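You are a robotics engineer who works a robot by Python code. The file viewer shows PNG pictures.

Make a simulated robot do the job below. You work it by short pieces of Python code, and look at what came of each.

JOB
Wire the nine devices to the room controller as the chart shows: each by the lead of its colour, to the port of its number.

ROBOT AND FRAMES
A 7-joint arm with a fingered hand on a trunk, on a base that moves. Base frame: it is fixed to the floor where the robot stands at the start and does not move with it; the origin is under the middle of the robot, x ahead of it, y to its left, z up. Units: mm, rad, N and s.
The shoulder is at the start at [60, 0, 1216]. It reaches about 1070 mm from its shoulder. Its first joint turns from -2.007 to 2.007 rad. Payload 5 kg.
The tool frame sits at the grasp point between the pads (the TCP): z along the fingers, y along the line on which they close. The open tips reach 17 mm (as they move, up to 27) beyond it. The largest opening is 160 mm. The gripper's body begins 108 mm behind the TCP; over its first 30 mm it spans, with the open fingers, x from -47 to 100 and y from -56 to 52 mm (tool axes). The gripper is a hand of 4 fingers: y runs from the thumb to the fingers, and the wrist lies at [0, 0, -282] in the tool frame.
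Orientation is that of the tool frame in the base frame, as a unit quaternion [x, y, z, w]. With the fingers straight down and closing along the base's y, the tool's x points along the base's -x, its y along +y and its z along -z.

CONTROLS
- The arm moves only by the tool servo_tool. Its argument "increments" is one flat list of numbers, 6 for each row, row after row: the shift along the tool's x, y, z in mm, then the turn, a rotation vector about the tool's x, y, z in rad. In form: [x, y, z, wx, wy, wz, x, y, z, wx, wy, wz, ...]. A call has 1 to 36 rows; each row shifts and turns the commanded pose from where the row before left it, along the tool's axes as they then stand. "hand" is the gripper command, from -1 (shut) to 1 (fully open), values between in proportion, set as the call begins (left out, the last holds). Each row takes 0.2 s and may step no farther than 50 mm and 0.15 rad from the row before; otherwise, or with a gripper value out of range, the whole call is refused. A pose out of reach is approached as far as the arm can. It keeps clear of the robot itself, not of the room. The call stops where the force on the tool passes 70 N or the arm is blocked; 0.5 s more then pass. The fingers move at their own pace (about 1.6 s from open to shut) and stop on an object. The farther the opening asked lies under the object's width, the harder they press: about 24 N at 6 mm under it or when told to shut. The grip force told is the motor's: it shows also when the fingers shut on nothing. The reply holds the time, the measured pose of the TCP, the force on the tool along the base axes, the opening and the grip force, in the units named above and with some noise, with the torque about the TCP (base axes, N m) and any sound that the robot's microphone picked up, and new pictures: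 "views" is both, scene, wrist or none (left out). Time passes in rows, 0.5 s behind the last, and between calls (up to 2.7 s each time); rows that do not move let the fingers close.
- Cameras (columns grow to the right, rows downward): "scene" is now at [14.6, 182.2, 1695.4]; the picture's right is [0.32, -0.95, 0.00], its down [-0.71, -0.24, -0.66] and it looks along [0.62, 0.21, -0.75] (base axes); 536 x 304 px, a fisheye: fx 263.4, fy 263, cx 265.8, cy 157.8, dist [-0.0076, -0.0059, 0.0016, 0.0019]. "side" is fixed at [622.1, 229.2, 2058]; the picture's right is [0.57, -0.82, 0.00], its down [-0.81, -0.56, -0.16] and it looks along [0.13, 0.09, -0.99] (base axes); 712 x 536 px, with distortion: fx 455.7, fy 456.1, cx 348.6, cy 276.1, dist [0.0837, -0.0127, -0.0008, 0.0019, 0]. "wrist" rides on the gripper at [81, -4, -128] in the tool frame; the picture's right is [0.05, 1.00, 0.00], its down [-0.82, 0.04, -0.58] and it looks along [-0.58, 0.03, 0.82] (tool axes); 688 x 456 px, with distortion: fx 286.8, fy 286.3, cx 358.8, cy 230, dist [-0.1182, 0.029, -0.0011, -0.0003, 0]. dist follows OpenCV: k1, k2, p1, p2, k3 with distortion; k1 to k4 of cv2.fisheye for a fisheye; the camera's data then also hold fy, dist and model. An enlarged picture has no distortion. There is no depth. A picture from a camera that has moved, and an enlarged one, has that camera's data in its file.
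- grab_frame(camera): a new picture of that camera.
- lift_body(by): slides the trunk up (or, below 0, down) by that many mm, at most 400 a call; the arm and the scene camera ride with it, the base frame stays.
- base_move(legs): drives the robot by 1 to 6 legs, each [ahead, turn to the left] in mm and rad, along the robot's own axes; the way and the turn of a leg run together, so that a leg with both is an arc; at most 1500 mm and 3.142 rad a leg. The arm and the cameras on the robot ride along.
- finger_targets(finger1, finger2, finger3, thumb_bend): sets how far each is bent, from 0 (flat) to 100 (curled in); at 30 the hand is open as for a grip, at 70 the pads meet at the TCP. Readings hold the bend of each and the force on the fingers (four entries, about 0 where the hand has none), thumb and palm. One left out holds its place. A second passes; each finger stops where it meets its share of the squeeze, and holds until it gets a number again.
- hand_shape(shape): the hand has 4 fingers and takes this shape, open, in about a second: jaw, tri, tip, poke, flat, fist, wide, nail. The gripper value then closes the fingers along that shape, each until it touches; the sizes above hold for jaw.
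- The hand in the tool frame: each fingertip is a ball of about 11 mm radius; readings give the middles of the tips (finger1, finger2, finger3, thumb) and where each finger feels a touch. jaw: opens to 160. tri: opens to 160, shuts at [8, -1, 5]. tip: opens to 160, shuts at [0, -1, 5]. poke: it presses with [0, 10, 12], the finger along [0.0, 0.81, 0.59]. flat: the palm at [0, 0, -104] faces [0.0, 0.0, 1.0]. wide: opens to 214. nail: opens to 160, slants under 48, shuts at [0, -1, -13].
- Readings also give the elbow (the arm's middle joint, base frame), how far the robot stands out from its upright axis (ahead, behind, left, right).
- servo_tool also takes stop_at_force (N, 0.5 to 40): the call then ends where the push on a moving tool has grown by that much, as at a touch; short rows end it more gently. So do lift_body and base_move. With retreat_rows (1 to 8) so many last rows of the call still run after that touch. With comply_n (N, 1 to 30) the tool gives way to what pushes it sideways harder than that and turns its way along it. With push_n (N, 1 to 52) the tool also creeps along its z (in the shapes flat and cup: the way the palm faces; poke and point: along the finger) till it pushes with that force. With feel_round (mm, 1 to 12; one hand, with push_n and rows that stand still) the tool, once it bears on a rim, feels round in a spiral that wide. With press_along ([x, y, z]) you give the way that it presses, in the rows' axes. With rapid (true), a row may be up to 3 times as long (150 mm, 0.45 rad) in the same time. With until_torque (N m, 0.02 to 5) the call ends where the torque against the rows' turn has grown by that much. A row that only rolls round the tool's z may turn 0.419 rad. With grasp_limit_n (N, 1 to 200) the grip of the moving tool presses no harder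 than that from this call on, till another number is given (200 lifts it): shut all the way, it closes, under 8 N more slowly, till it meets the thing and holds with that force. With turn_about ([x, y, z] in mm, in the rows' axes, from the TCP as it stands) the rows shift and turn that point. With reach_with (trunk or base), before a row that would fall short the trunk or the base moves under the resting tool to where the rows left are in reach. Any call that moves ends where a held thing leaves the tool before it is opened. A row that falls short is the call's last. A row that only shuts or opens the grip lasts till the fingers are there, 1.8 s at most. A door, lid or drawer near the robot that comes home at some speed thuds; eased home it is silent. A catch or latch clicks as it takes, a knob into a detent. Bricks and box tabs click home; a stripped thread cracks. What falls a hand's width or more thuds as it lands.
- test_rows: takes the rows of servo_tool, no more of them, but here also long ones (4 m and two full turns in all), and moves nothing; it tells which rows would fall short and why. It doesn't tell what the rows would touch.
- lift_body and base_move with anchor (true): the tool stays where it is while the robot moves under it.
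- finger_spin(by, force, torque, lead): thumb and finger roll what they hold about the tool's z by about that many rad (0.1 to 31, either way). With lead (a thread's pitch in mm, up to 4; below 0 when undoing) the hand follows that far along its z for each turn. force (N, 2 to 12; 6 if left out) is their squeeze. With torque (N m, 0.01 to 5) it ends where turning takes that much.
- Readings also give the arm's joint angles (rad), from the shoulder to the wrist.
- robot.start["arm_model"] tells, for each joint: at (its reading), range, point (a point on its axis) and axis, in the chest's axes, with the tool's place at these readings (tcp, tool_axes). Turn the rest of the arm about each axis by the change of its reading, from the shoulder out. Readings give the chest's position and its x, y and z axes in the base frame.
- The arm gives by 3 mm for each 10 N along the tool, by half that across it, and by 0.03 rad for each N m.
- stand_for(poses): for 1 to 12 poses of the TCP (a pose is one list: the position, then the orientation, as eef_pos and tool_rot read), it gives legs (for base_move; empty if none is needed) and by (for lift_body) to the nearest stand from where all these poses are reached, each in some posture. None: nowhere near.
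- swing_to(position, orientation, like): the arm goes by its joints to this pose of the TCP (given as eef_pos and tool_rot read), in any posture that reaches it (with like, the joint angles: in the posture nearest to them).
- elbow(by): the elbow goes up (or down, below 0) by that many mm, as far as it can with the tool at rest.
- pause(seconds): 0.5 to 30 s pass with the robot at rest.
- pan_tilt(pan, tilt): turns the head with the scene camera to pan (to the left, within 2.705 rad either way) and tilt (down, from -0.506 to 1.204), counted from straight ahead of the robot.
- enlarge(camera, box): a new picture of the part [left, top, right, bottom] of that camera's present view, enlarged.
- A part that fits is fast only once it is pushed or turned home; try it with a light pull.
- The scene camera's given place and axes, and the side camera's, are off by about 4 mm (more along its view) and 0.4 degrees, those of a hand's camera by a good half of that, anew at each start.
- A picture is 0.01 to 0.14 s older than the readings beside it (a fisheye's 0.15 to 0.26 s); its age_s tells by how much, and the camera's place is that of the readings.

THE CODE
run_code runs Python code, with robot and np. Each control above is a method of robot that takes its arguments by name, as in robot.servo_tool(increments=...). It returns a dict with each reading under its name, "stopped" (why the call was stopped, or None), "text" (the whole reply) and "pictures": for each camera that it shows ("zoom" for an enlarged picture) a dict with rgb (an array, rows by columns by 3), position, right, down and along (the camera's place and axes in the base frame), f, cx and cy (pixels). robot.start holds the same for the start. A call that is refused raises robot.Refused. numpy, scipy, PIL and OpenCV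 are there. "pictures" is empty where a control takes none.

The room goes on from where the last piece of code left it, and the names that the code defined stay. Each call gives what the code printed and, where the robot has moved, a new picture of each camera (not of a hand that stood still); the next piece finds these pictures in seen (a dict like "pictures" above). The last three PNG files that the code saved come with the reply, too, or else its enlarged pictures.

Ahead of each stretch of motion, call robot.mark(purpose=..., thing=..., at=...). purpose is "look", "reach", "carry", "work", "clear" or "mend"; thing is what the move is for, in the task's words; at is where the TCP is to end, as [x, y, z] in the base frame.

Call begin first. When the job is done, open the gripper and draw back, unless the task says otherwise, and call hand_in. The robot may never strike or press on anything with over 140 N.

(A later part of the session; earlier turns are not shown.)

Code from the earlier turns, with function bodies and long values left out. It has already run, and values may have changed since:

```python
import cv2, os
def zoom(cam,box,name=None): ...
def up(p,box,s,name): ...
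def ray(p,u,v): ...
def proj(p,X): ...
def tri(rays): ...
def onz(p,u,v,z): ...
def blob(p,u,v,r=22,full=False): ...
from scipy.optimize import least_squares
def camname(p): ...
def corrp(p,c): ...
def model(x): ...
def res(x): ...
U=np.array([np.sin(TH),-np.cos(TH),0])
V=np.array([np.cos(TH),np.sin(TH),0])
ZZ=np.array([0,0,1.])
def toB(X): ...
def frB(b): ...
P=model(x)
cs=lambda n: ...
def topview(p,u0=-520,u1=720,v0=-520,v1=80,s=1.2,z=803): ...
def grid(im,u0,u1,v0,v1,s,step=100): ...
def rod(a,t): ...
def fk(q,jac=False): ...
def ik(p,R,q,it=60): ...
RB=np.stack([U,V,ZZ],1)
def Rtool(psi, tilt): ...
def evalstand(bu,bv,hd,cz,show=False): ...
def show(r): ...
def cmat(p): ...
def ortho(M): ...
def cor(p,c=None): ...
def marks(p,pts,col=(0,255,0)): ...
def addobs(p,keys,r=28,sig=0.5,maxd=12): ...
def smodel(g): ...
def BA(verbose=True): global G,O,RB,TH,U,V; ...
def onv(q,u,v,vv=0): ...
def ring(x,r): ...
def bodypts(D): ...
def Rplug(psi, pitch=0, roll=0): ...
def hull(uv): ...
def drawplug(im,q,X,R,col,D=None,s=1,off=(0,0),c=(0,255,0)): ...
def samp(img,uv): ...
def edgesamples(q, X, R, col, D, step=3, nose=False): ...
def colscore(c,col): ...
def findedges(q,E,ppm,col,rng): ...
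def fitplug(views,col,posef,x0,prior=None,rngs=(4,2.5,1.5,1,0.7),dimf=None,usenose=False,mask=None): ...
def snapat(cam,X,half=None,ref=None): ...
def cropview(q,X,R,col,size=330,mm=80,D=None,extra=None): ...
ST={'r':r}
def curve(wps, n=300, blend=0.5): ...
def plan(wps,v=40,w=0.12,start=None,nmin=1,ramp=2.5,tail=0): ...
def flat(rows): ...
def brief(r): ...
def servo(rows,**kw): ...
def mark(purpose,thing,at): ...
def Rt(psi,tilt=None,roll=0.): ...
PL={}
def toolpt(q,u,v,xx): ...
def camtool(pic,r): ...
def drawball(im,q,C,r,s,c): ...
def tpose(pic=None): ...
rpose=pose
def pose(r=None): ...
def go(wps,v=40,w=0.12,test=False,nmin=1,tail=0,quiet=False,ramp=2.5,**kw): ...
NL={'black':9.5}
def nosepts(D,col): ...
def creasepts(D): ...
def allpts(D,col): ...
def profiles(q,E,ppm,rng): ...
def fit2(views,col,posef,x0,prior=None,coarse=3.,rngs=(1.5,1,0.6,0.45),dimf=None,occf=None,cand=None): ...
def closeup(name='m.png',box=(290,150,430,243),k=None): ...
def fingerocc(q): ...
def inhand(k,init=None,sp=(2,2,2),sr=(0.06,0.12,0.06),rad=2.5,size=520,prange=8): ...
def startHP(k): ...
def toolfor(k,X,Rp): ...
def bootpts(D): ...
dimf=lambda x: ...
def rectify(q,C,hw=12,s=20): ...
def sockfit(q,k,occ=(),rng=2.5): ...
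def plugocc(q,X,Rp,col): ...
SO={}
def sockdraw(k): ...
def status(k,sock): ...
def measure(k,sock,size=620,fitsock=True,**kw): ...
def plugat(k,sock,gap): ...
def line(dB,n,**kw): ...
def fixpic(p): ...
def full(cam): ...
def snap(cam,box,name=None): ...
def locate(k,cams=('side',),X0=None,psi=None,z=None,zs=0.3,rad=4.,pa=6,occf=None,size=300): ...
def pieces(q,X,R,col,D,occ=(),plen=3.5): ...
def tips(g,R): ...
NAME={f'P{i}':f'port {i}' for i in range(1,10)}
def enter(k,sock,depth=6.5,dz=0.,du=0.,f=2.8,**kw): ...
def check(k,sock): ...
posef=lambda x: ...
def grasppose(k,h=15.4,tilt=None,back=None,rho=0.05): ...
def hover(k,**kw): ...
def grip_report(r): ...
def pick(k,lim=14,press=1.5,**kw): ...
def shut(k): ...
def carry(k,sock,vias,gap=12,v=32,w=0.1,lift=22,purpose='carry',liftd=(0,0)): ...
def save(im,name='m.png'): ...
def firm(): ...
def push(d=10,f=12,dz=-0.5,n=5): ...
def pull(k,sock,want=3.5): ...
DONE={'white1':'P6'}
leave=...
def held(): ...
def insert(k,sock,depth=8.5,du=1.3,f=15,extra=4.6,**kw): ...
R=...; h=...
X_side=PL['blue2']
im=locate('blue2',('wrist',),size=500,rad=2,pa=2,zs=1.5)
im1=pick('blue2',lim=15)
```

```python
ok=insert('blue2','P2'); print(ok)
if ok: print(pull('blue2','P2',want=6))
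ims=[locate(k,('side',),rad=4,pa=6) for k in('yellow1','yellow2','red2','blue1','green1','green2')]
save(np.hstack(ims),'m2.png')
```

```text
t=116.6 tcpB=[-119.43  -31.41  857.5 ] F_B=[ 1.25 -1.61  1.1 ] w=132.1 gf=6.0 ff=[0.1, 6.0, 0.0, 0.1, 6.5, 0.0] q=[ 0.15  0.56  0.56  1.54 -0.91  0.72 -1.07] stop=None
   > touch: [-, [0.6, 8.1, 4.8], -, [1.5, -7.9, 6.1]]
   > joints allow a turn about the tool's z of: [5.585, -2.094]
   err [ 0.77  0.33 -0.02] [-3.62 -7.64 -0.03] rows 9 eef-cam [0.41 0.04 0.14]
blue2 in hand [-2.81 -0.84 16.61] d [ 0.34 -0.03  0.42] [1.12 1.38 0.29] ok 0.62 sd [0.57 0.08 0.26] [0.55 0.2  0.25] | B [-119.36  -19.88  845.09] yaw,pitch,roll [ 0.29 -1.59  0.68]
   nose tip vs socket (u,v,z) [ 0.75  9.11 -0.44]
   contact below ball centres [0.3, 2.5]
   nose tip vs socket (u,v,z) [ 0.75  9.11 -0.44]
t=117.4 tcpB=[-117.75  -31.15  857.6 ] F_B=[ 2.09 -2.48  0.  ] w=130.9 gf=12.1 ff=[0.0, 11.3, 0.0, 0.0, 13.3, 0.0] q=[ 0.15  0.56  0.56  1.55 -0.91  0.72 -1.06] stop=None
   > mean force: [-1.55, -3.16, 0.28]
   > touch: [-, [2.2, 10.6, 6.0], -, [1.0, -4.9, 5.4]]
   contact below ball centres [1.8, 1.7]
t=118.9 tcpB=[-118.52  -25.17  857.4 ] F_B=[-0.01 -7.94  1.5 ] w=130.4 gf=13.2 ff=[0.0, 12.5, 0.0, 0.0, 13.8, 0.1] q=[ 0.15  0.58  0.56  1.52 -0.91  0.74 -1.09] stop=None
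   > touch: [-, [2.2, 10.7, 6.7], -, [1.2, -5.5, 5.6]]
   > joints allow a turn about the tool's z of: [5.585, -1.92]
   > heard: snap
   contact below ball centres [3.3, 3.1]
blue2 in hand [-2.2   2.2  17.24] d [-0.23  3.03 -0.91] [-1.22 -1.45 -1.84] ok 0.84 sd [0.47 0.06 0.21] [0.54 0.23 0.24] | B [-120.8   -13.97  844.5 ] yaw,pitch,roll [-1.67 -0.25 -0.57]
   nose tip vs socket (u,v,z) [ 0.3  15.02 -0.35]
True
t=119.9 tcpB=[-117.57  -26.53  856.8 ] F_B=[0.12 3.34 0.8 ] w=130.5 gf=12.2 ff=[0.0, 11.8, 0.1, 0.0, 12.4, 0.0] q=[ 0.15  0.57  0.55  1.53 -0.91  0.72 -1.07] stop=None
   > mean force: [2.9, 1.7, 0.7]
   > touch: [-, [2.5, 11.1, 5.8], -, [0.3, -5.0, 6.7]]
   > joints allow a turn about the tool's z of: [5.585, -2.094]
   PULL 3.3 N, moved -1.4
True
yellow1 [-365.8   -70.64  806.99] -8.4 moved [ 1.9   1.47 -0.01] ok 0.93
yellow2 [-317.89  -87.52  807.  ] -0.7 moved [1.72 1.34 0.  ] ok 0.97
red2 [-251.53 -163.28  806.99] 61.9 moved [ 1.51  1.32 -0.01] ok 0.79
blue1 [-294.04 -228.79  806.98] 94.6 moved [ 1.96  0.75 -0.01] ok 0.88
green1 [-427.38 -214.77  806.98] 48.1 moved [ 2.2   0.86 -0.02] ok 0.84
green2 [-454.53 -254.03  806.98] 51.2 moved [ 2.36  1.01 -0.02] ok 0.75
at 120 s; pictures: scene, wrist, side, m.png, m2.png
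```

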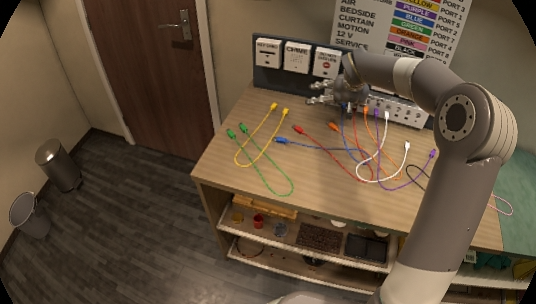

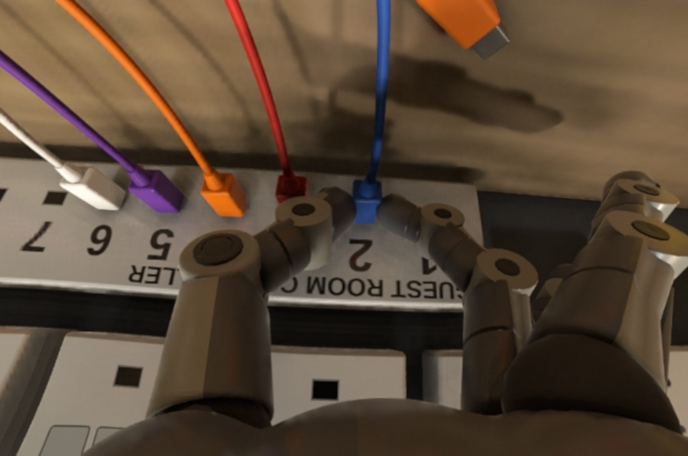

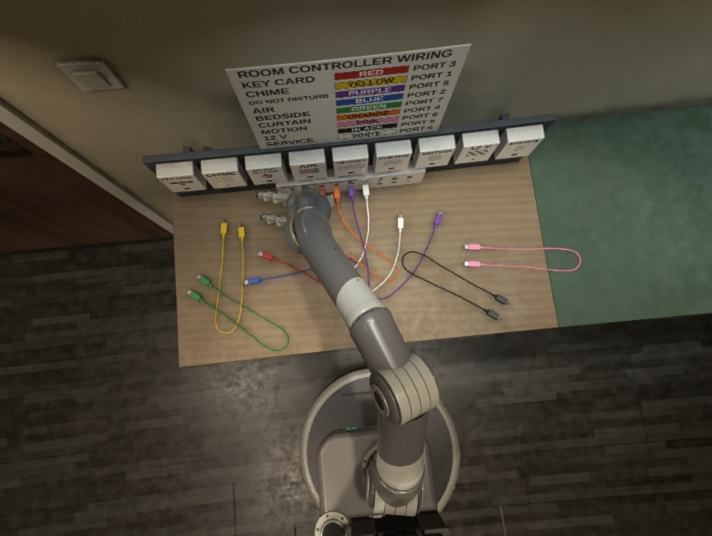

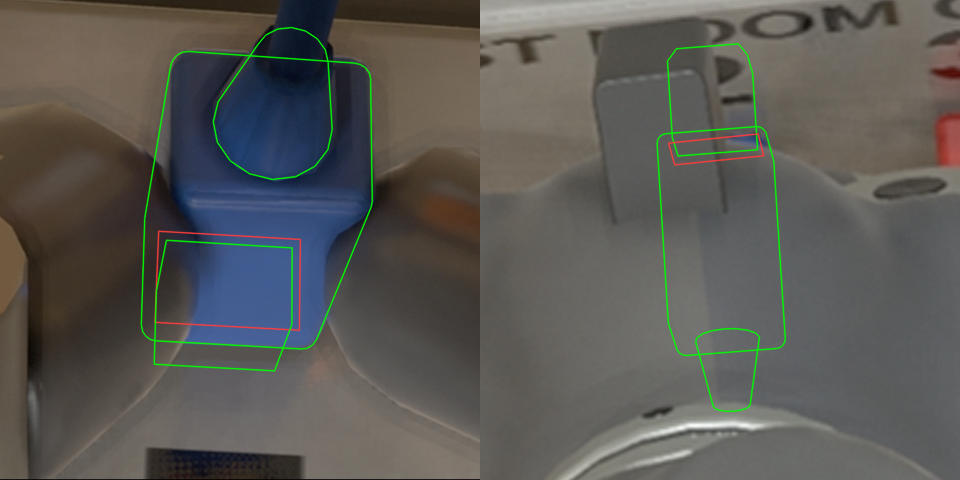

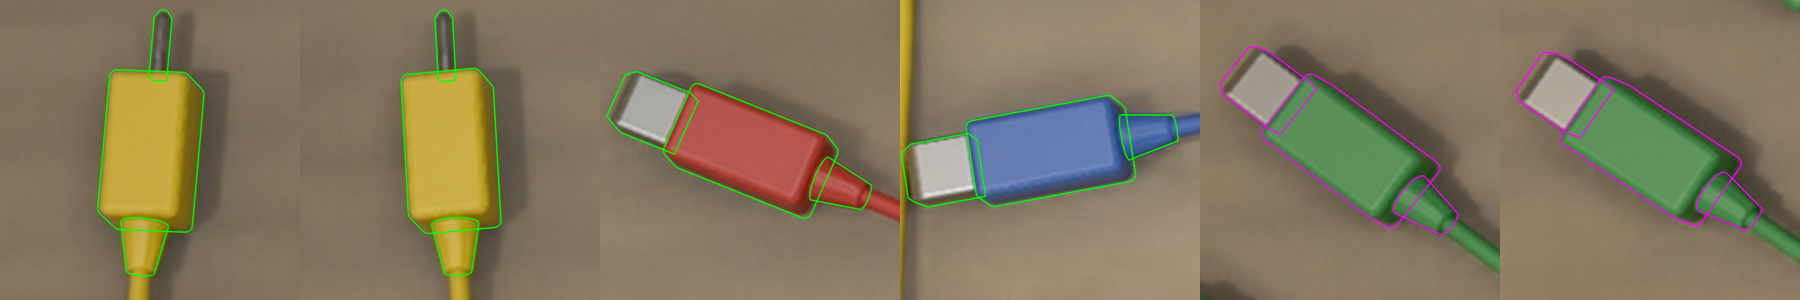

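```python
DONE['blue2']='P2'
def fetch(k,sock,vias=(),up=40,lim=15,out=40,**kw):
    h,R=hover(k,**kw); print(tips(*grasppose(k,**kw)))
    mark('reach',f'{k[:-1]} lead, plug for '+NAME[sock],grasppose(k,**kw)[0])
    r=leave(list(vias)+[(h+[0,0,up],R),(h,R)],out=out)
    if r is None or r['stopped']: return False
    Xs=PL[k][0]; im=locate(k,('wrist',),size=500,rad=4,pa=4,zs=1.2); save(im)
    return np.linalg.norm(PL[k][0]-Xs)<5.5
if fetch('yellow2','P1',up=30):
    im1=pick('yellow2',lim=15)
    if im1 is not None and held():
        save(carry('yellow2','P1',[(-230,-72,831,-8)],v=26,w=0.1,lift=20))
```

```text
{'f1': array([-442.63, -137.47,  815.51]), 'f3': array([-443.7 ,  -88.01,  849.45]), 'cam': array([-315.37, -244.77,  852.15])}
t=122.8 tcpB=[-317.99 -115.08  845.1 ] F_B=[ 0.01 -0.14 -0.3 ] w=22.1 gf=0.0 ff=[0.0, 0.0, 0.0, 0.0, 0.0, 0.0] q=[-0.26  0.56  0.49  1.55 -1.13  0.87 -0.63] stop=None
   > joints allow a turn about the tool's z of: [5.236, -2.443]
   err [ 0.59 -1.38  1.3 ]
yellow2 [-317.58  -85.44  805.41] -0.2 moved [ 0.31  2.07 -1.59] ok 0.9
t=124.6 tcpB=[-320.92  -98.62  820.2 ] F_B=[-0.08  0.07  3.7 ] w=22.1 gf=0.0 ff=[0.1, 0.1, 0.0, 0.1, 3.1, 0.1] q=[-0.27  0.62  0.47  1.54 -1.17  0.81 -0.58] stop=None
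   > touch: [-, -, -, [8.0, -26.9, 19.0]]
   > joints allow a turn about the tool's z of: [5.236, -2.443]
   err [-2.37  0.42  1.93] [3.26 4.74 1.05] rows 9 eef-cam [-0.03  0.15  0.11]
t=125.6 tcpB=[-318.87  -99.47  819.7 ] F_B=[-0.21  0.98  2.6 ] w=132.7 gf=7.5 ff=[0.0, 6.1, 0.0, 0.0, 8.5, 0.0] q=[-0.27  0.62  0.47  1.54 -1.17  0.81 -0.58] stop=None
   > mean force: [0.34, -0.12, 2.67]
   > touch: [-, [2.0, 7.8, 5.6], -, [2.3, -11.2, 8.4]]
[[30.4, 125.1, -14.9], [-0.6, 16.3, 4.3], [-30.4, 124.8, -14.9], [-0.2, -17.9, 3.1]] [1.0, 68.0, 1.0, 66.0]
   contact below ball centres [2.6, 5.7]
yellow2 in hand [-3.91 -1.01 18.78] d [-0.04  0.48  0.93] [-0.64 -0.55 -0.88] ok 0.85 sd [0.7  0.1  0.31] [0.55 0.23 0.23] | B [-318.73  -85.51  806.35] yaw,pitch,roll [-1.11  0.56 -0.63]
t=128.0 tcpB=[-161.07  -54.17  857.1 ] F_B=[ 0.4  -0.61 -0.2 ] w=132.5 gf=5.9 ff=[0.1, 5.5, 0.0, 0.1, 5.7, 0.0] q=[ 0.11  0.52  0.56  1.61 -0.92  0.69 -0.98] stop=None
   > touch: [-, [1.9, 7.4, 6.6], -, [0.7, -7.7, 5.4]]
   > joints allow a turn about the tool's z of: [5.585, -2.094]
   err [-1.18  0.37 -0.28] [-1.26 -1.83  2.94] rows 11 eef-cam [ 0.13  0.25 -0.22]
[[30.4, 125.1, -14.9], [-0.6, 16.3, 4.3], [-30.4, 124.8, -14.9], [-0.2, -17.9, 3.1]]
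   contact below ball centres [3.5, 2.2]
yellow2 in hand [-3.46 -1.14 18.58] d [-0.48 -0.15 -0.09] [-2.65 -0.44 -0.44] ok 0.92 sd [0.43 0.06 0.2 ] [0.39 0.21 0.22] | B [-161.04  -41.13  843.84] yaw,pitch,roll [-0.26  0.38 -2.75]
   socket offset [ 0.25 -0.1 ] 0.67 1.0
   nose tip vs socket (u,v,z) [ -1.16 -12.13  -1.09]
at 128 s; pictures: scene, wrist, side, m.png
```

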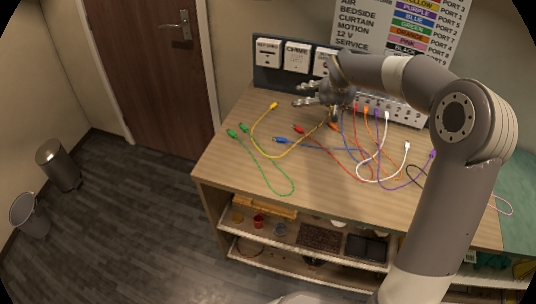

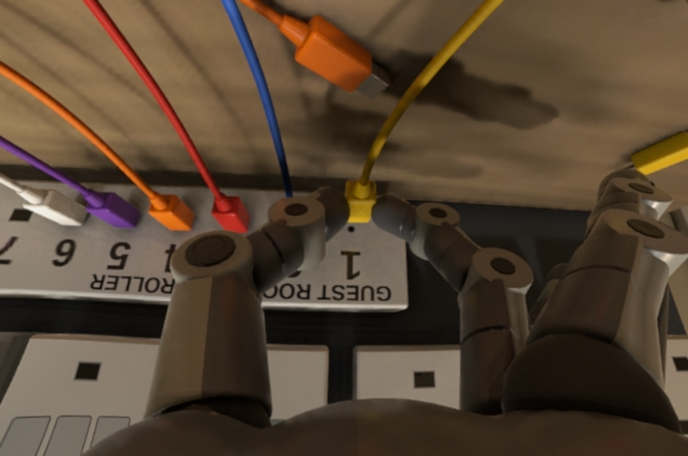

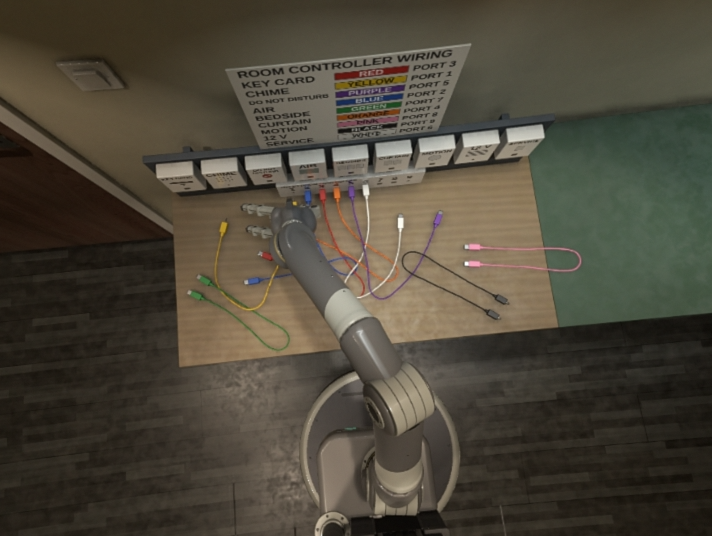

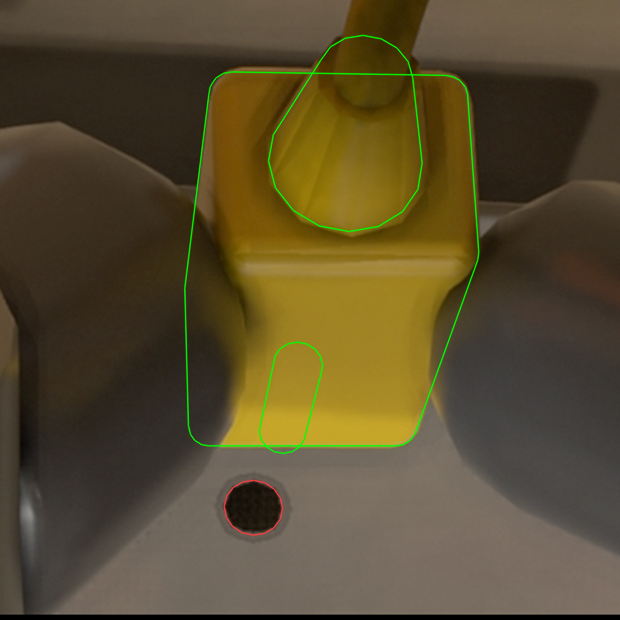

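```python
X,Rp=ST['plug']; a=cor(snapat('side',X,45))
q=ST['q']
save(np.hstack([cropview(a,X+Rp[:,0]*15,None,'yellow',size=700,mm=60,extra=lambda im,pr:(sockdraw('P1')(im,pr),cv2.line(im,*[tuple(np.round(b).astype(int)) for b in pr(np.array([X-Rp[:,0]*15,X+Rp[:,0]*29]))],(0,255,0),1))),cropview(q,X,None,'yellow',size=700,mm=36)]))
```

```text
at 128 s; pictures: m.png
```

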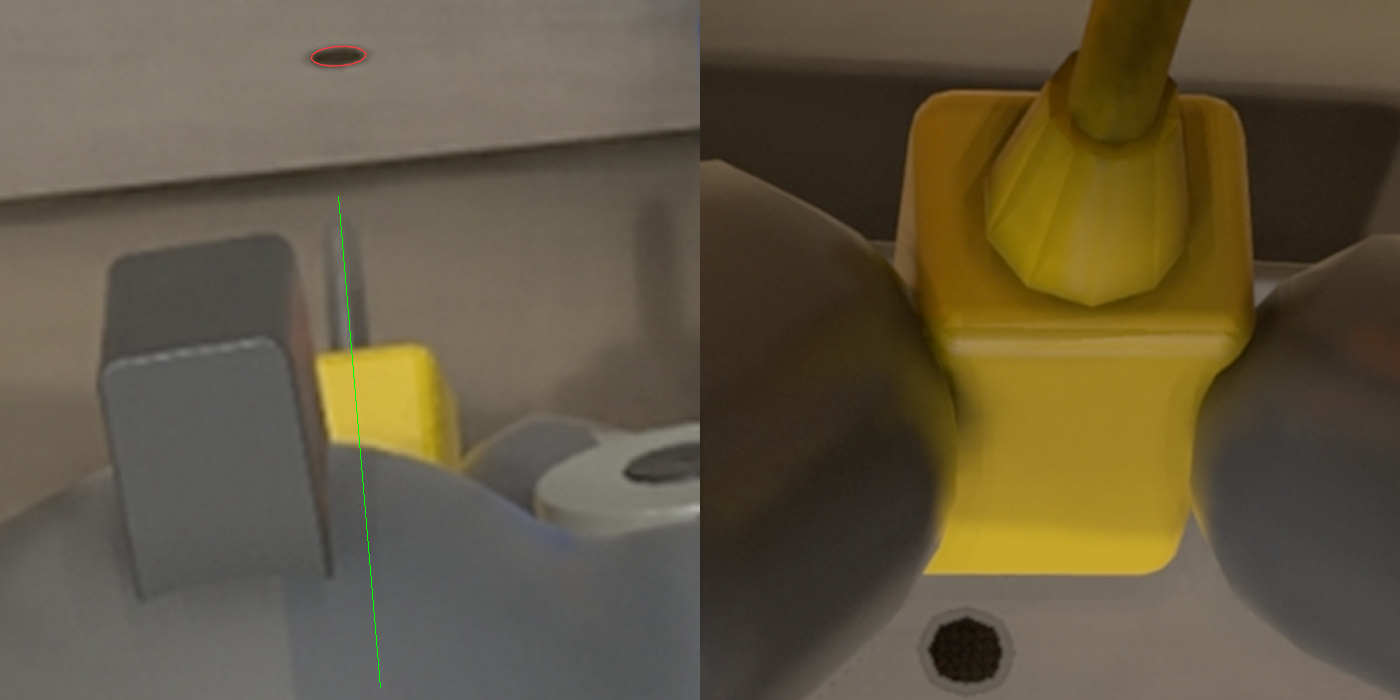

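```python
ok=insert('yellow2','P1',dz=-0.3,depth=9); print(ok)
```

```text
t=130.0 tcpB=[-158.72  -34.09  858.9 ] F_B=[-0.63 -3.16  0.4 ] w=132.1 gf=6.2 ff=[0.0, 6.3, 0.0, 0.0, 6.1, 0.1] q=[ 0.17  0.58  0.62  1.54 -0.89  0.69 -1.03] stop=None
   > touch: [-, [2.3, 8.9, 5.9], -, [1.3, -7.5, 5.9]]
   > joints allow a turn about the tool's z of: [5.411, -2.094]
   err [ 0.41 -0.93  0.43] [ 4.76  1.74 -0.28] rows 9 eef-cam [0.06 0.04 0.08]
yellow2 in hand [-2.94 -0.83 18.58] d [-0.45  0.31 -0.27] [-0.   1.6  0.5] ok 0.85 sd [0.47 0.09 0.23] [0.41 0.22 0.23] | B [-159.67  -21.31  845.05] yaw,pitch,roll [ 0.49 -1.33  0.1 ]
   nose tip vs socket (u,v,z) [-0.16  7.68 -0.74]
   contact below ball centres [3.4, 2.4]
   nose tip vs socket (u,v,z) [-0.16  7.68 -0.74]
t=131.0 tcpB=[-159.83  -32.47  859.1 ] F_B=[-0.57  1.02 -0.4 ] w=122.5 gf=8.8 ff=[0.1, 8.9, 0.0, 0.0, 8.1, 0.1] q=[ 0.17  0.58  0.62  1.54 -0.89  0.69 -1.04] stop=None
   > mean force: [-1.47, -0.97, 0.1]
   > touch: [-, [1.3, 13.6, 16.1], -, [2.0, 1.2, 7.2]]
   contact below ball centres [10.0, 6.0]
t=132.3 tcpB=[-158.69  -25.51  857.3 ] F_B=[-0.27 -8.24  1.8 ] w=120.1 gf=10.0 ff=[0.0, 9.4, 0.0, 0.0, 11.1, 0.0] q=[ 0.15  0.6   0.62  1.5  -0.89  0.72 -1.05] stop=None
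   > touch: [-, [1.7, 14.1, 15.9], -, [3.4, 0.5, 9.5]]
   > joints allow a turn about the tool's z of: [5.411, -2.094]
   contact below ball centres [10.4, 9.0]
yellow2 in hand [-3.84 -1.31 17.49] d [ 0.14 -0.57  1.37] [1.16 2.81 2.82] ok 0.33 sd [0.85 0.58 0.97] [2.34 3.83 2.25] | B [-159.09  -12.48  845.01] yaw,pitch,roll [ 3.18 -4.32  1.32]
   nose tip vs socket (u,v,z) [-0.94 16.39 -2.3 ]
False
at 132 s; pictures: scene, wrist, side, m.png
```

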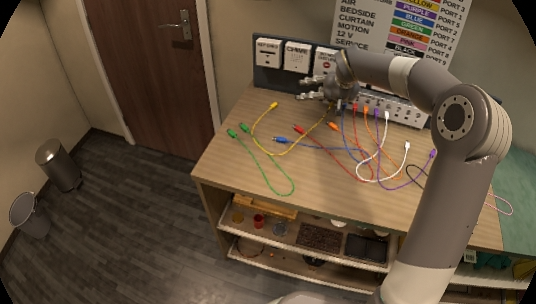

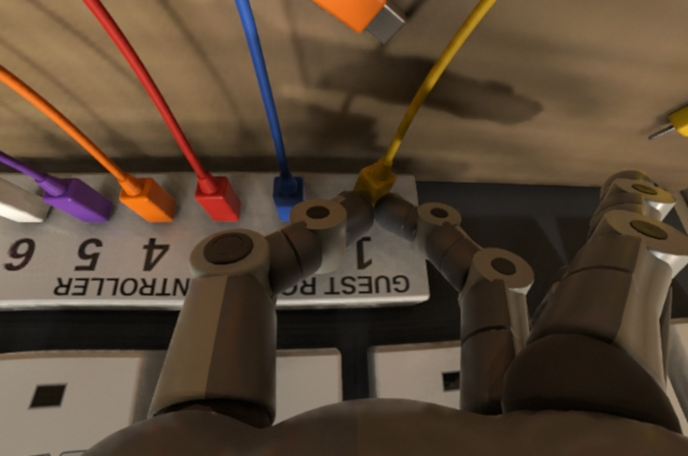

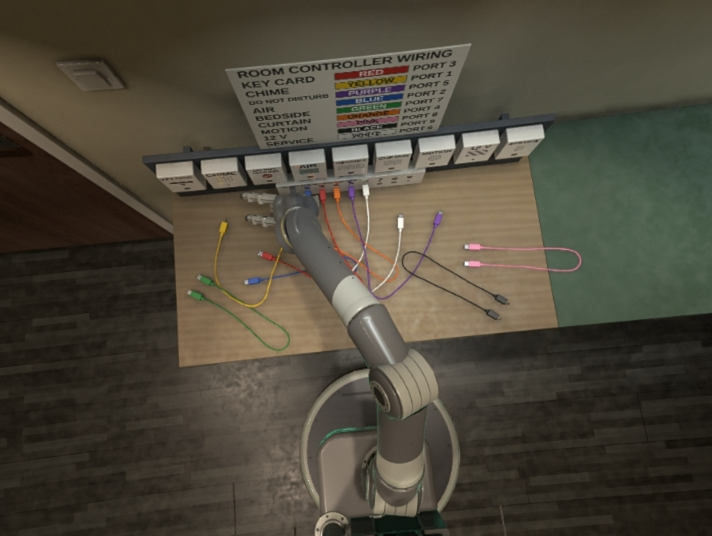

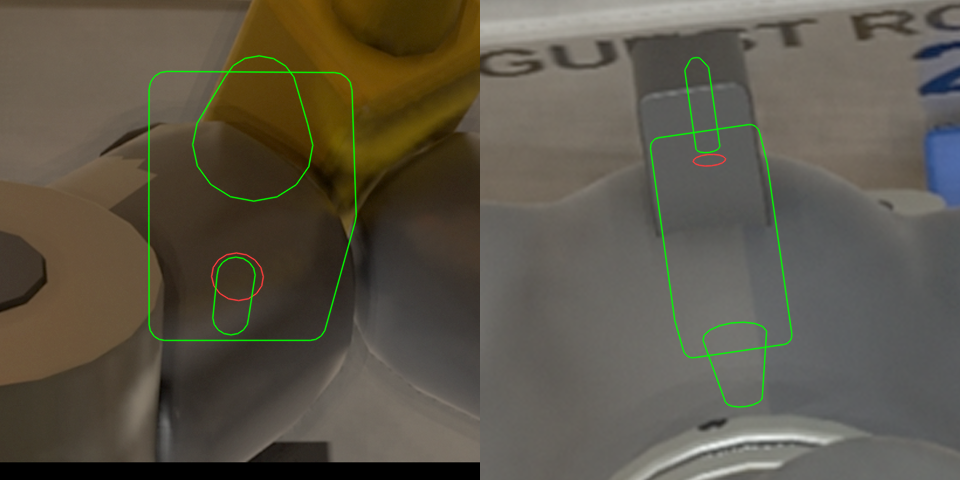

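```python
print(ST['r']['fingertips'])
s=snap('wrist',[315,135,435,215],'e1'); q=cor(s)
sc=cor(snapat('scene',P['P1']-V*20))
X0=SO['P1']-V*19+[0,0,-5]
a=np.clip(255*(cv2.resize(s['rgb'],None,fx=1.5,fy=1.5,interpolation=cv2.INTER_CUBIC)/255.)**0.6,0,255).astype(np.uint8)
b=cropview(sc,X0,None,'yellow',size=a.shape[0],mm=130,extra=sockdraw('P1'))
save(np.hstack([a,b]))
```

```text
[[30.5, 125.9, -15.8], [0.0, 16.4, 4.7], [-29.9, 127.8, -17.2], [0.2, -5.0, 0.3]]
at 132 s; pictures: m.png
```

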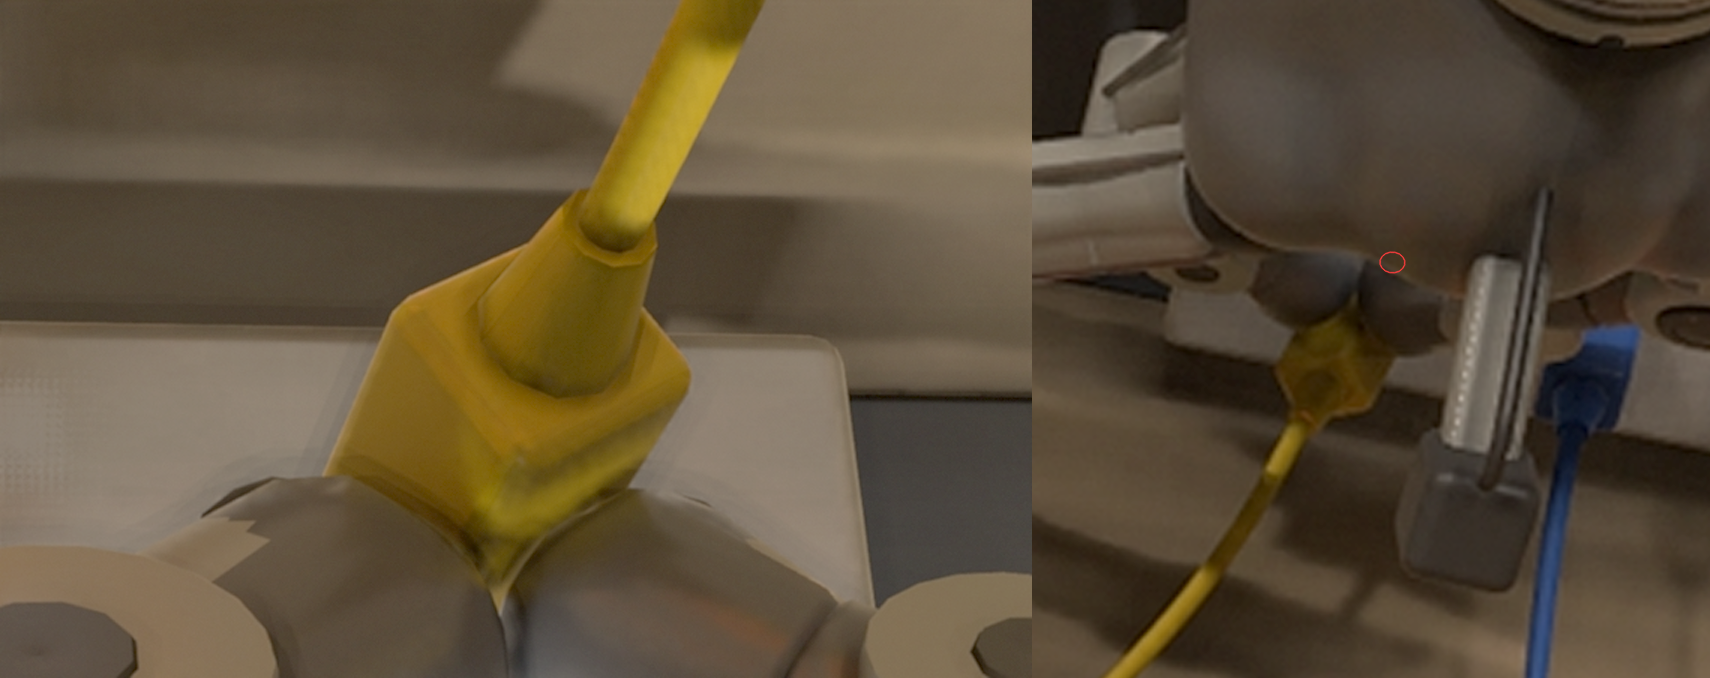

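```python
pts=np.array([[402,297],[690,372],[512,447],[562,330],[616,226]])/1.5
best=[]
for roll in np.radians([-130,-40,50,140]):
    def posef(x): return frB(x[:3]),Rplug(x[3],x[4],x[5])
    R0=Rplug(0,0,roll); cs_=np.array([[-15,a*7.5,b*6.2] for a in(-1,1) for b in(-1,1)]); cb=(cs_@R0.T)@RB
    M=np.array([cs_[cb[:,0].argmax()],cs_[cb[:,0].argmin()],cs_[cb[:,2].argmax()],[-15,0,0],[-25,0,0]])
    f=lambda x:(proj(q,posef(x)[0]+M@posef(x)[1].T)-pts).ravel()
    s_=least_squares(f,np.r_[toB(X0),0,0,roll]); print(np.degrees(roll),s_.cost,s_.x[:3],np.degrees(s_.x[3:])); best.append((s_.cost,s_.x))
xb=min(best,key=lambda a:a[0])[1]
xx,ok,sd=fit2([q],'yellow',posef,xb,prior=lambda x:(x-xb)/[3,3,3,.2,.2,.2],occf=fingerocc,rngs=(1.2,0.8,0.5))
X,Rp=posef(xx); print(xx[:3],np.degrees(xx[3:]),ok); print('shoulder',RB.T@(X+Rp[:,0]*15-SO['P1']),'tip',RB.T@(X+Rp[:,0]*29-SO['P1']))
save(np.hstack([cropview(q,X,Rp,'yellow',size=600,mm=60,extra=sockdraw('P1')),cropview(sc,X,Rp,'yellow',size=600,mm=80,extra=sockdraw('P1'))]))
```

```text
-130.0 439.68500757091203 [-167.36  -17.42  838.52] [  -6.29    8.87 -118.18]
-40.0 45.11479006049642 [-165.17  -21.46  840.37] [-11.95   6.72 -30.03]
50.0 439.68500754623534 [-167.36  -17.42  838.52] [-6.29  8.87 61.82]
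140.0 45.114790060629964 [-165.17  -21.46  840.37] [-11.95   6.72 149.97]
[-165.2   -22.02  841.31] [-11.17   8.56 -32.09] 0.8700108469365692
shoulder [-2.58 -7.46 -1.58] tip [0.1  6.12 0.5 ]
at 132 s; pictures: m.png
```

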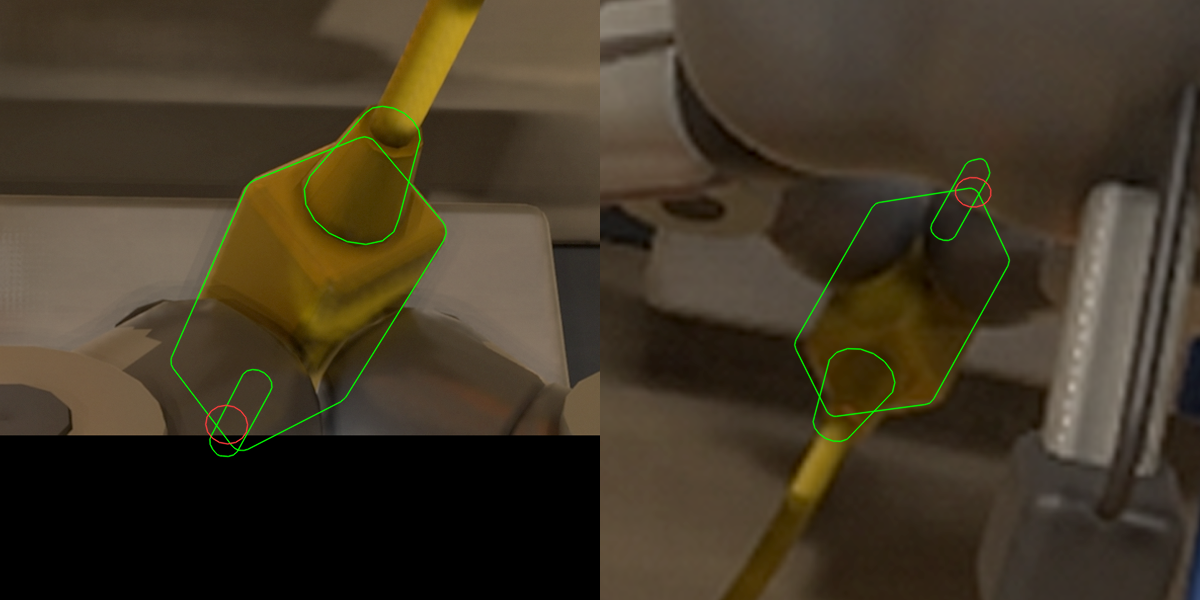

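```python
Xp,Rpp=X,Rp
p,R=rpose()
mark('mend','yellow plug hanging in port 1',Xp-Rpp[:,0]*10)
rows=[np.r_[R.T@(RB@np.array(d,float)),0,0,0] for d in([-2,-4,0],[-3,-3,0.5],[-3,-2,0.5],[0,0,0],[0,0,0])]
r=servo(rows,hand=-0.62,grasp_limit_n=200); brief(r); print(r['fingertips'])
def refit(k,x0,sock,occ=fingerocc,rad=2.5,sp=(2,2,2,.12,.12,.25)):
    posef=lambda x:(frB(x[:3]),Rplug(x[3],x[4],x[5]))
    q=cor(snapat('wrist',frB(x0[:3])))
    g=np.arange(-rad,rad+.01,0.5); an=np.radians(np.arange(-6,6.1,3))
    cand=np.array([[a,0,b,c,d,e] for a in g for b in g for c in an for d in an for e in np.radians([-8,-4,0,4,8])])
    xx,ok,sd=fit2([q],k[:-1],posef,x0,prior=lambda x:(x-x0)/np.array(sp),occf=occ,rngs=(1.5,1.0,0.7,0.5),cand=cand,coarse=rad+2)
    X,Rp=posef(xx); print(xx[:3],np.degrees(xx[3:]),'ok',round(ok,2),'tip',RB.T@(X+Rp[:,0]*(15+NL.get(k[:-1],14))-SO.get(sock,P[sock])))
    return xx,cropview(q,X,Rp,k[:-1],size=600,mm=60,extra=sockdraw(sock))
xx2,im=refit('yellow2',xx,'P1'); save(im)
```

```text
t=133.9 tcpB=[-166.67  -31.95  859.4 ] F_B=[-2.1  -1.35  1.5 ] w=31.6 gf=0.0 ff=[0.0, 0.0, 0.0, 0.0, 2.2, 0.0] q=[ 0.14  0.58  0.61  1.52 -0.9   0.71 -1.02] stop=None
   > mean force: [-1.03, 0.8, 1.0]
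   > touch: [-, -, -, [2.8, -41.7, 4.5]]
   > joints allow a turn about the tool's z of: [5.411, -2.094]
[[30.2, 125.8, -15.3], [-0.1, 25.0, 6.1], [-30.4, 125.0, -15.0], [-0.1, -27.9, 3.8]]
[-162.34  -21.95  840.79] [ -3.43   6.94 -37.55] ok 0.96 tip [-0.87  6.79 -0.83]
at 134 s; pictures: scene, wrist, side, m.png
```

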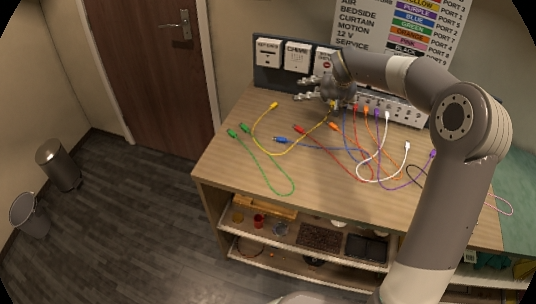

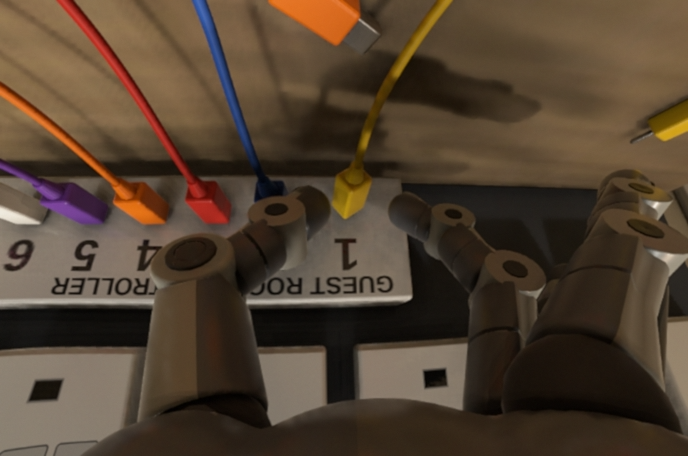

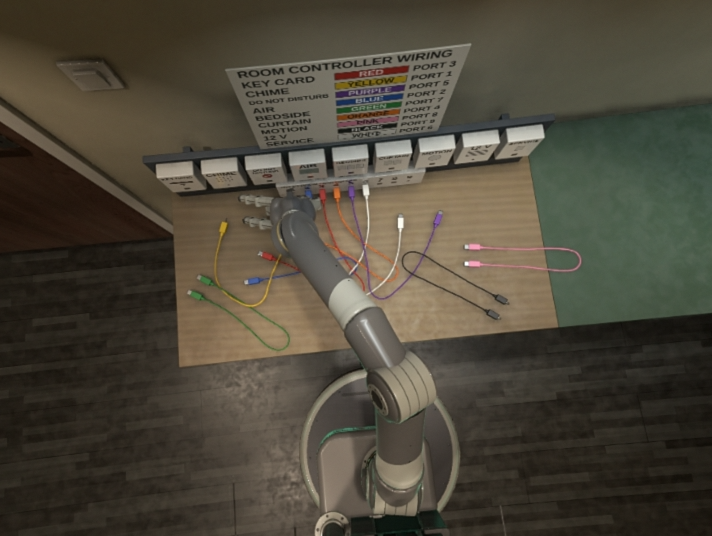

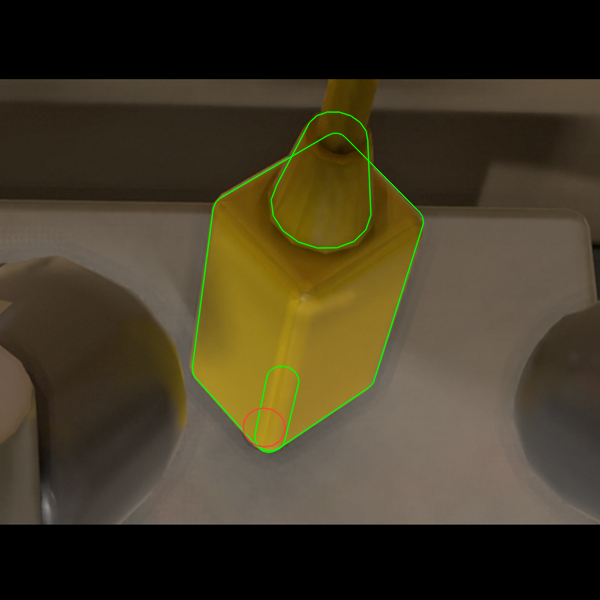

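```python
Xp,Rpp=frB(xx2[:3]),Rplug(*xx2[3:])
c=Xp-Rpp[:,0]*26.8
Rb=Rt(0.0,None,-0.03); PB=np.array([0,-1.0,4.3])
gb=c-Rb@PB; p,R=rpose(); print(toB(gb))
mark('mend','yellow plug hanging in port 1',gb)
r=go([(p-V*17-U*0.5+ZZ*1,Rb),(gb,Rb)],v=7,w=0.03,ramp=1.2,hand=-0.76,tail=1,stop_at_force=6); print(r['fingertips'])
xx3,im=refit('yellow2',xx2,'P1',rad=1.5); save(im)
p,R=tpose(); print('boot point in tool',R.T@(frB(xx3[:3])-Rplug(*xx3[3:])[:,0]*26.5-p))
```

```text
[-164.81  -50.96  841.13]
t=135.8 tcpB=[-163.93  -50.76  840.9 ] F_B=[-0.85 -0.06  0.3 ] w=19.4 gf=0.1 ff=[0.0, 0.0, 0.0, 0.0, 0.1, 0.1] q=[ 0.07  0.55  0.54  1.61 -0.97  0.67 -0.89] stop=None
   > joints allow a turn about the tool's z of: [5.411, -2.269]
   err [ 0.81  0.18 -0.36] [-5.7  -0.21  6.36] rows 7 eef-cam [0.06 0.02 0.14]
[[30.2, 125.8, -15.3], [-0.1, 20.2, 6.5], [-29.7, 124.5, -14.6], [-0.5, -21.8, 4.5]]
[-161.92  -22.42  842.32] [ -3.04   7.16 -35.24] ok 0.85 tip [-0.64  6.31  0.81]
boot point in tool [-0.75 -0.77  2.6 ]
at 136 s; pictures: scene, wrist, side, m.png
```

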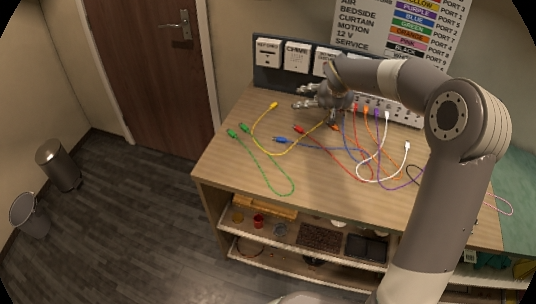

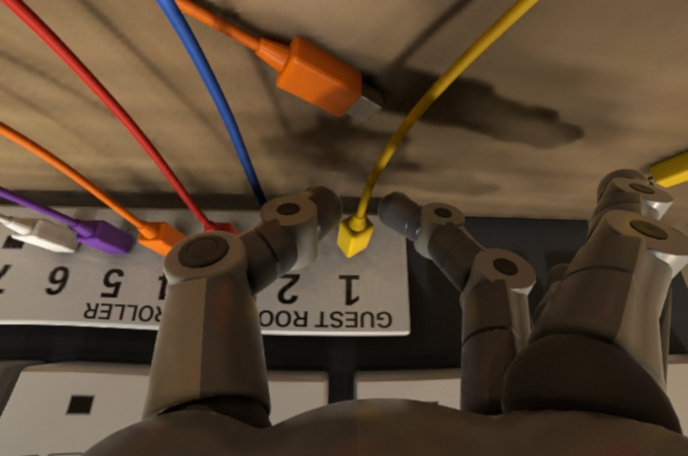

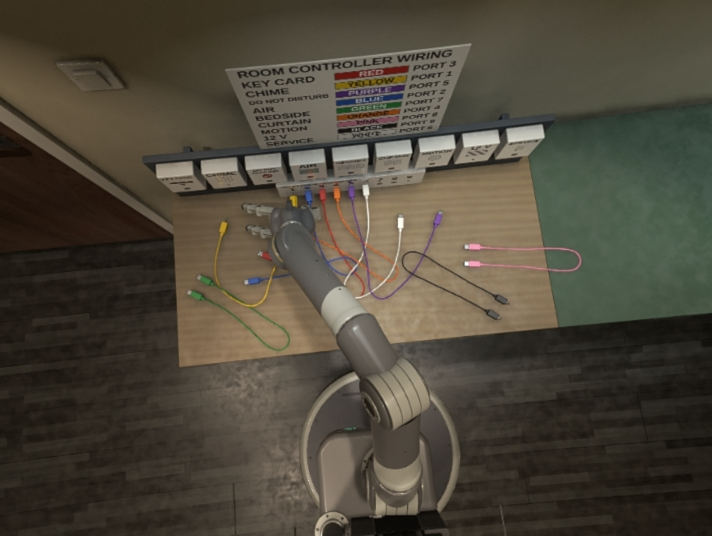

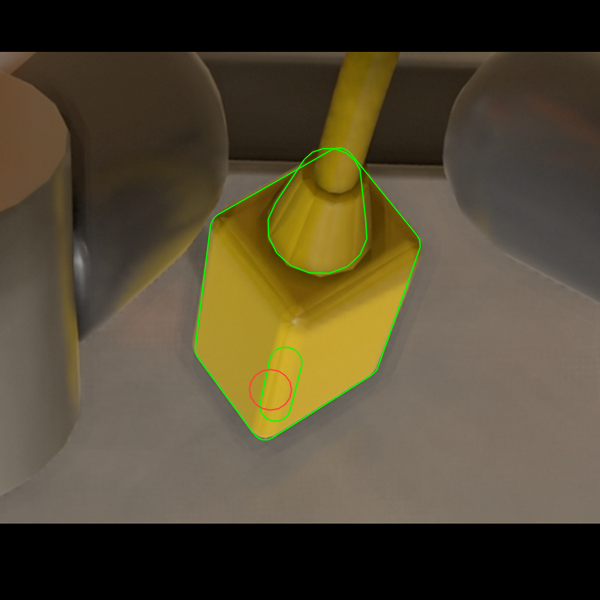

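```python
r=servo(np.zeros((1,6)),hand=-1,grasp_limit_n=5); brief(r); print(r['fingertips'])
q=closeup('m.png',(300,170,420,275))
```

```text
t=137.1 tcpB=[-163.57  -50.94  841.  ] F_B=[ 0.87 -0.22  0.3 ] w=7.8 gf=4.4 ff=[0.0, 2.8, 0.0, 0.0, 3.2, 0.1] q=[ 0.07  0.55  0.54  1.61 -0.97  0.67 -0.88] stop=None
   > mean force: [-0.03, -0.54, -0.09]
   > touch: [-, [-2.8, 4.6, 2.7], -, [-7.2, -9.4, 4.2]]
   > joints allow a turn about the tool's z of: [5.411, -2.269]
[[29.3, 115.3, -9.0], [-0.8, 12.6, 5.5], [-29.4, 117.2, -7.8], [-1.0, -16.6, 3.9]]
at 137 s; pictures: scene, wrist, side, m.png
```

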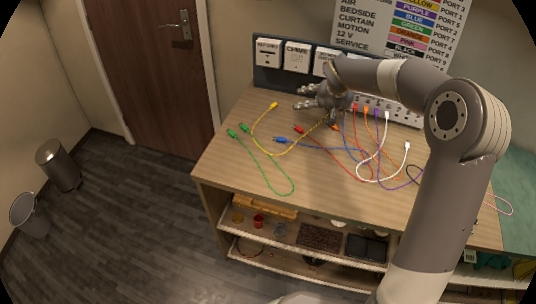

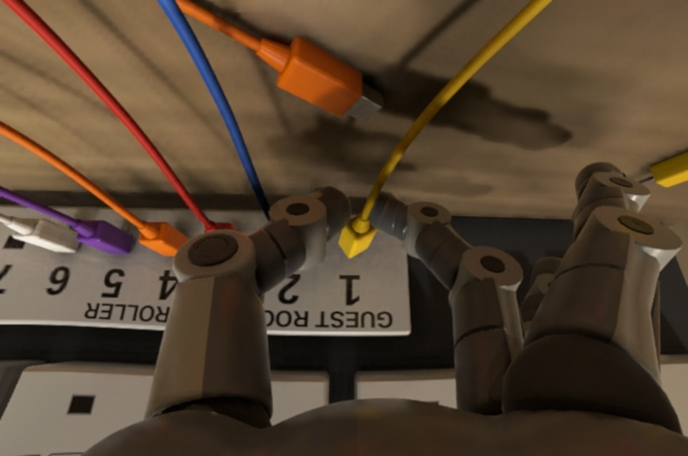

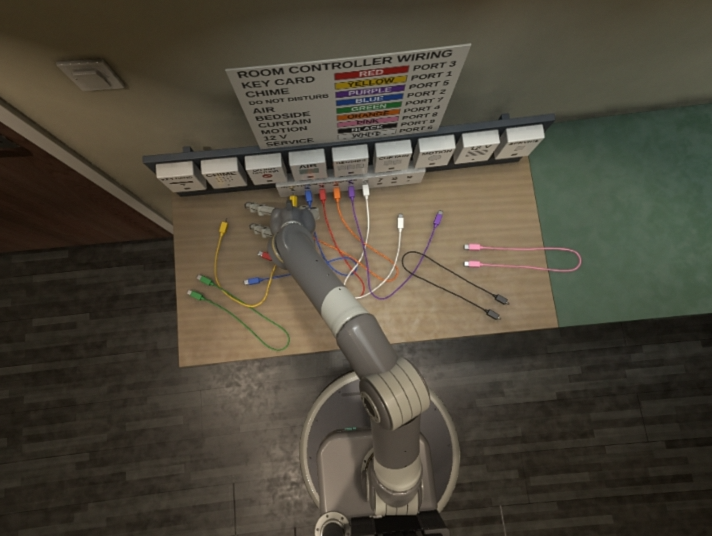

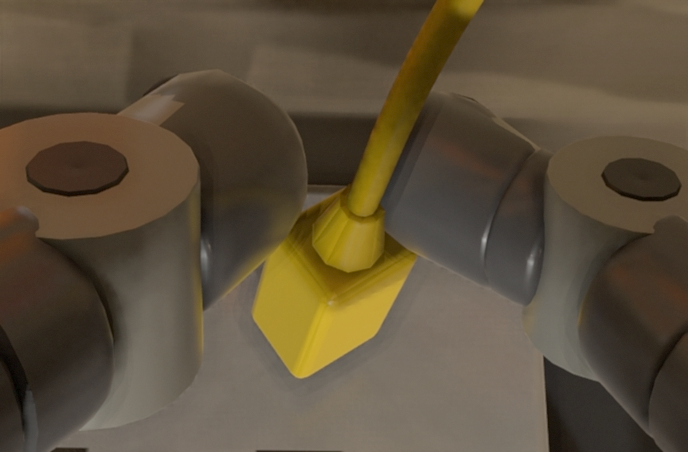

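```python
p,R=rpose()
mark('work','yellow lead into port 1',p+V*10+ZZ*5)
steps=[[1.2,1,2.6],[1,1.5,2.4]]+[[0,2.2,0]]*5
r=servo([np.r_[R.T@(RB@np.array(d,float)),0,0,0] for d in steps],stop_at_force=13,grasp_limit_n=9); brief(r); print(r['fingertips'])
x0=xx3.copy(); x0[:3]=[-160.2,-16,845]; x0[3:5]=0
xx4,im=refit('yellow2',x0,'P1',rad=2.5)
a=cor(snapat('side',P['P1'],45))
save(np.hstack([im,cropview(a,P['P1']-V*10+U*15,None,'yellow',size=600,mm=90,extra=sockdraw('P1'))]))
```

```text
t=139.0 tcpB=[-163.76  -48.12  843.2 ] F_B=[ 0.24 -4.45 -0.8 ] w=4.5 gf=9.3 ff=[0.0, 4.9, 0.0, 0.0, 4.6, 0.1] q=[ 0.08  0.56  0.55  1.59 -0.95  0.69 -0.92] stop=stopped in row 7: the force on the tool changed by as much as was asked; the commanded pose now lies on the row's line, as far along as the tool got
   > touch: [-, [-6.8, 2.9, 3.3], -, [-8.8, -5.7, 2.8]]
   > joints allow a turn about the tool's z of: [5.411, -2.094]
   > stopped in row 7: the force on the tool changed by as much as was asked; the commanded pose now lies on the row's line, as far along as the tool got
[[29.2, 95.5, 3.9], [0.4, 7.0, 4.0], [-30.0, 94.4, 4.8], [0.2, -12.5, 2.8]]
[-162.78  -18.44  845.95] [ -4.64   0.23 -49.62] ok 0.97 tip [-0.68 10.46  0.94]
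at 139 s; pictures: scene, wrist, side, m.png
```

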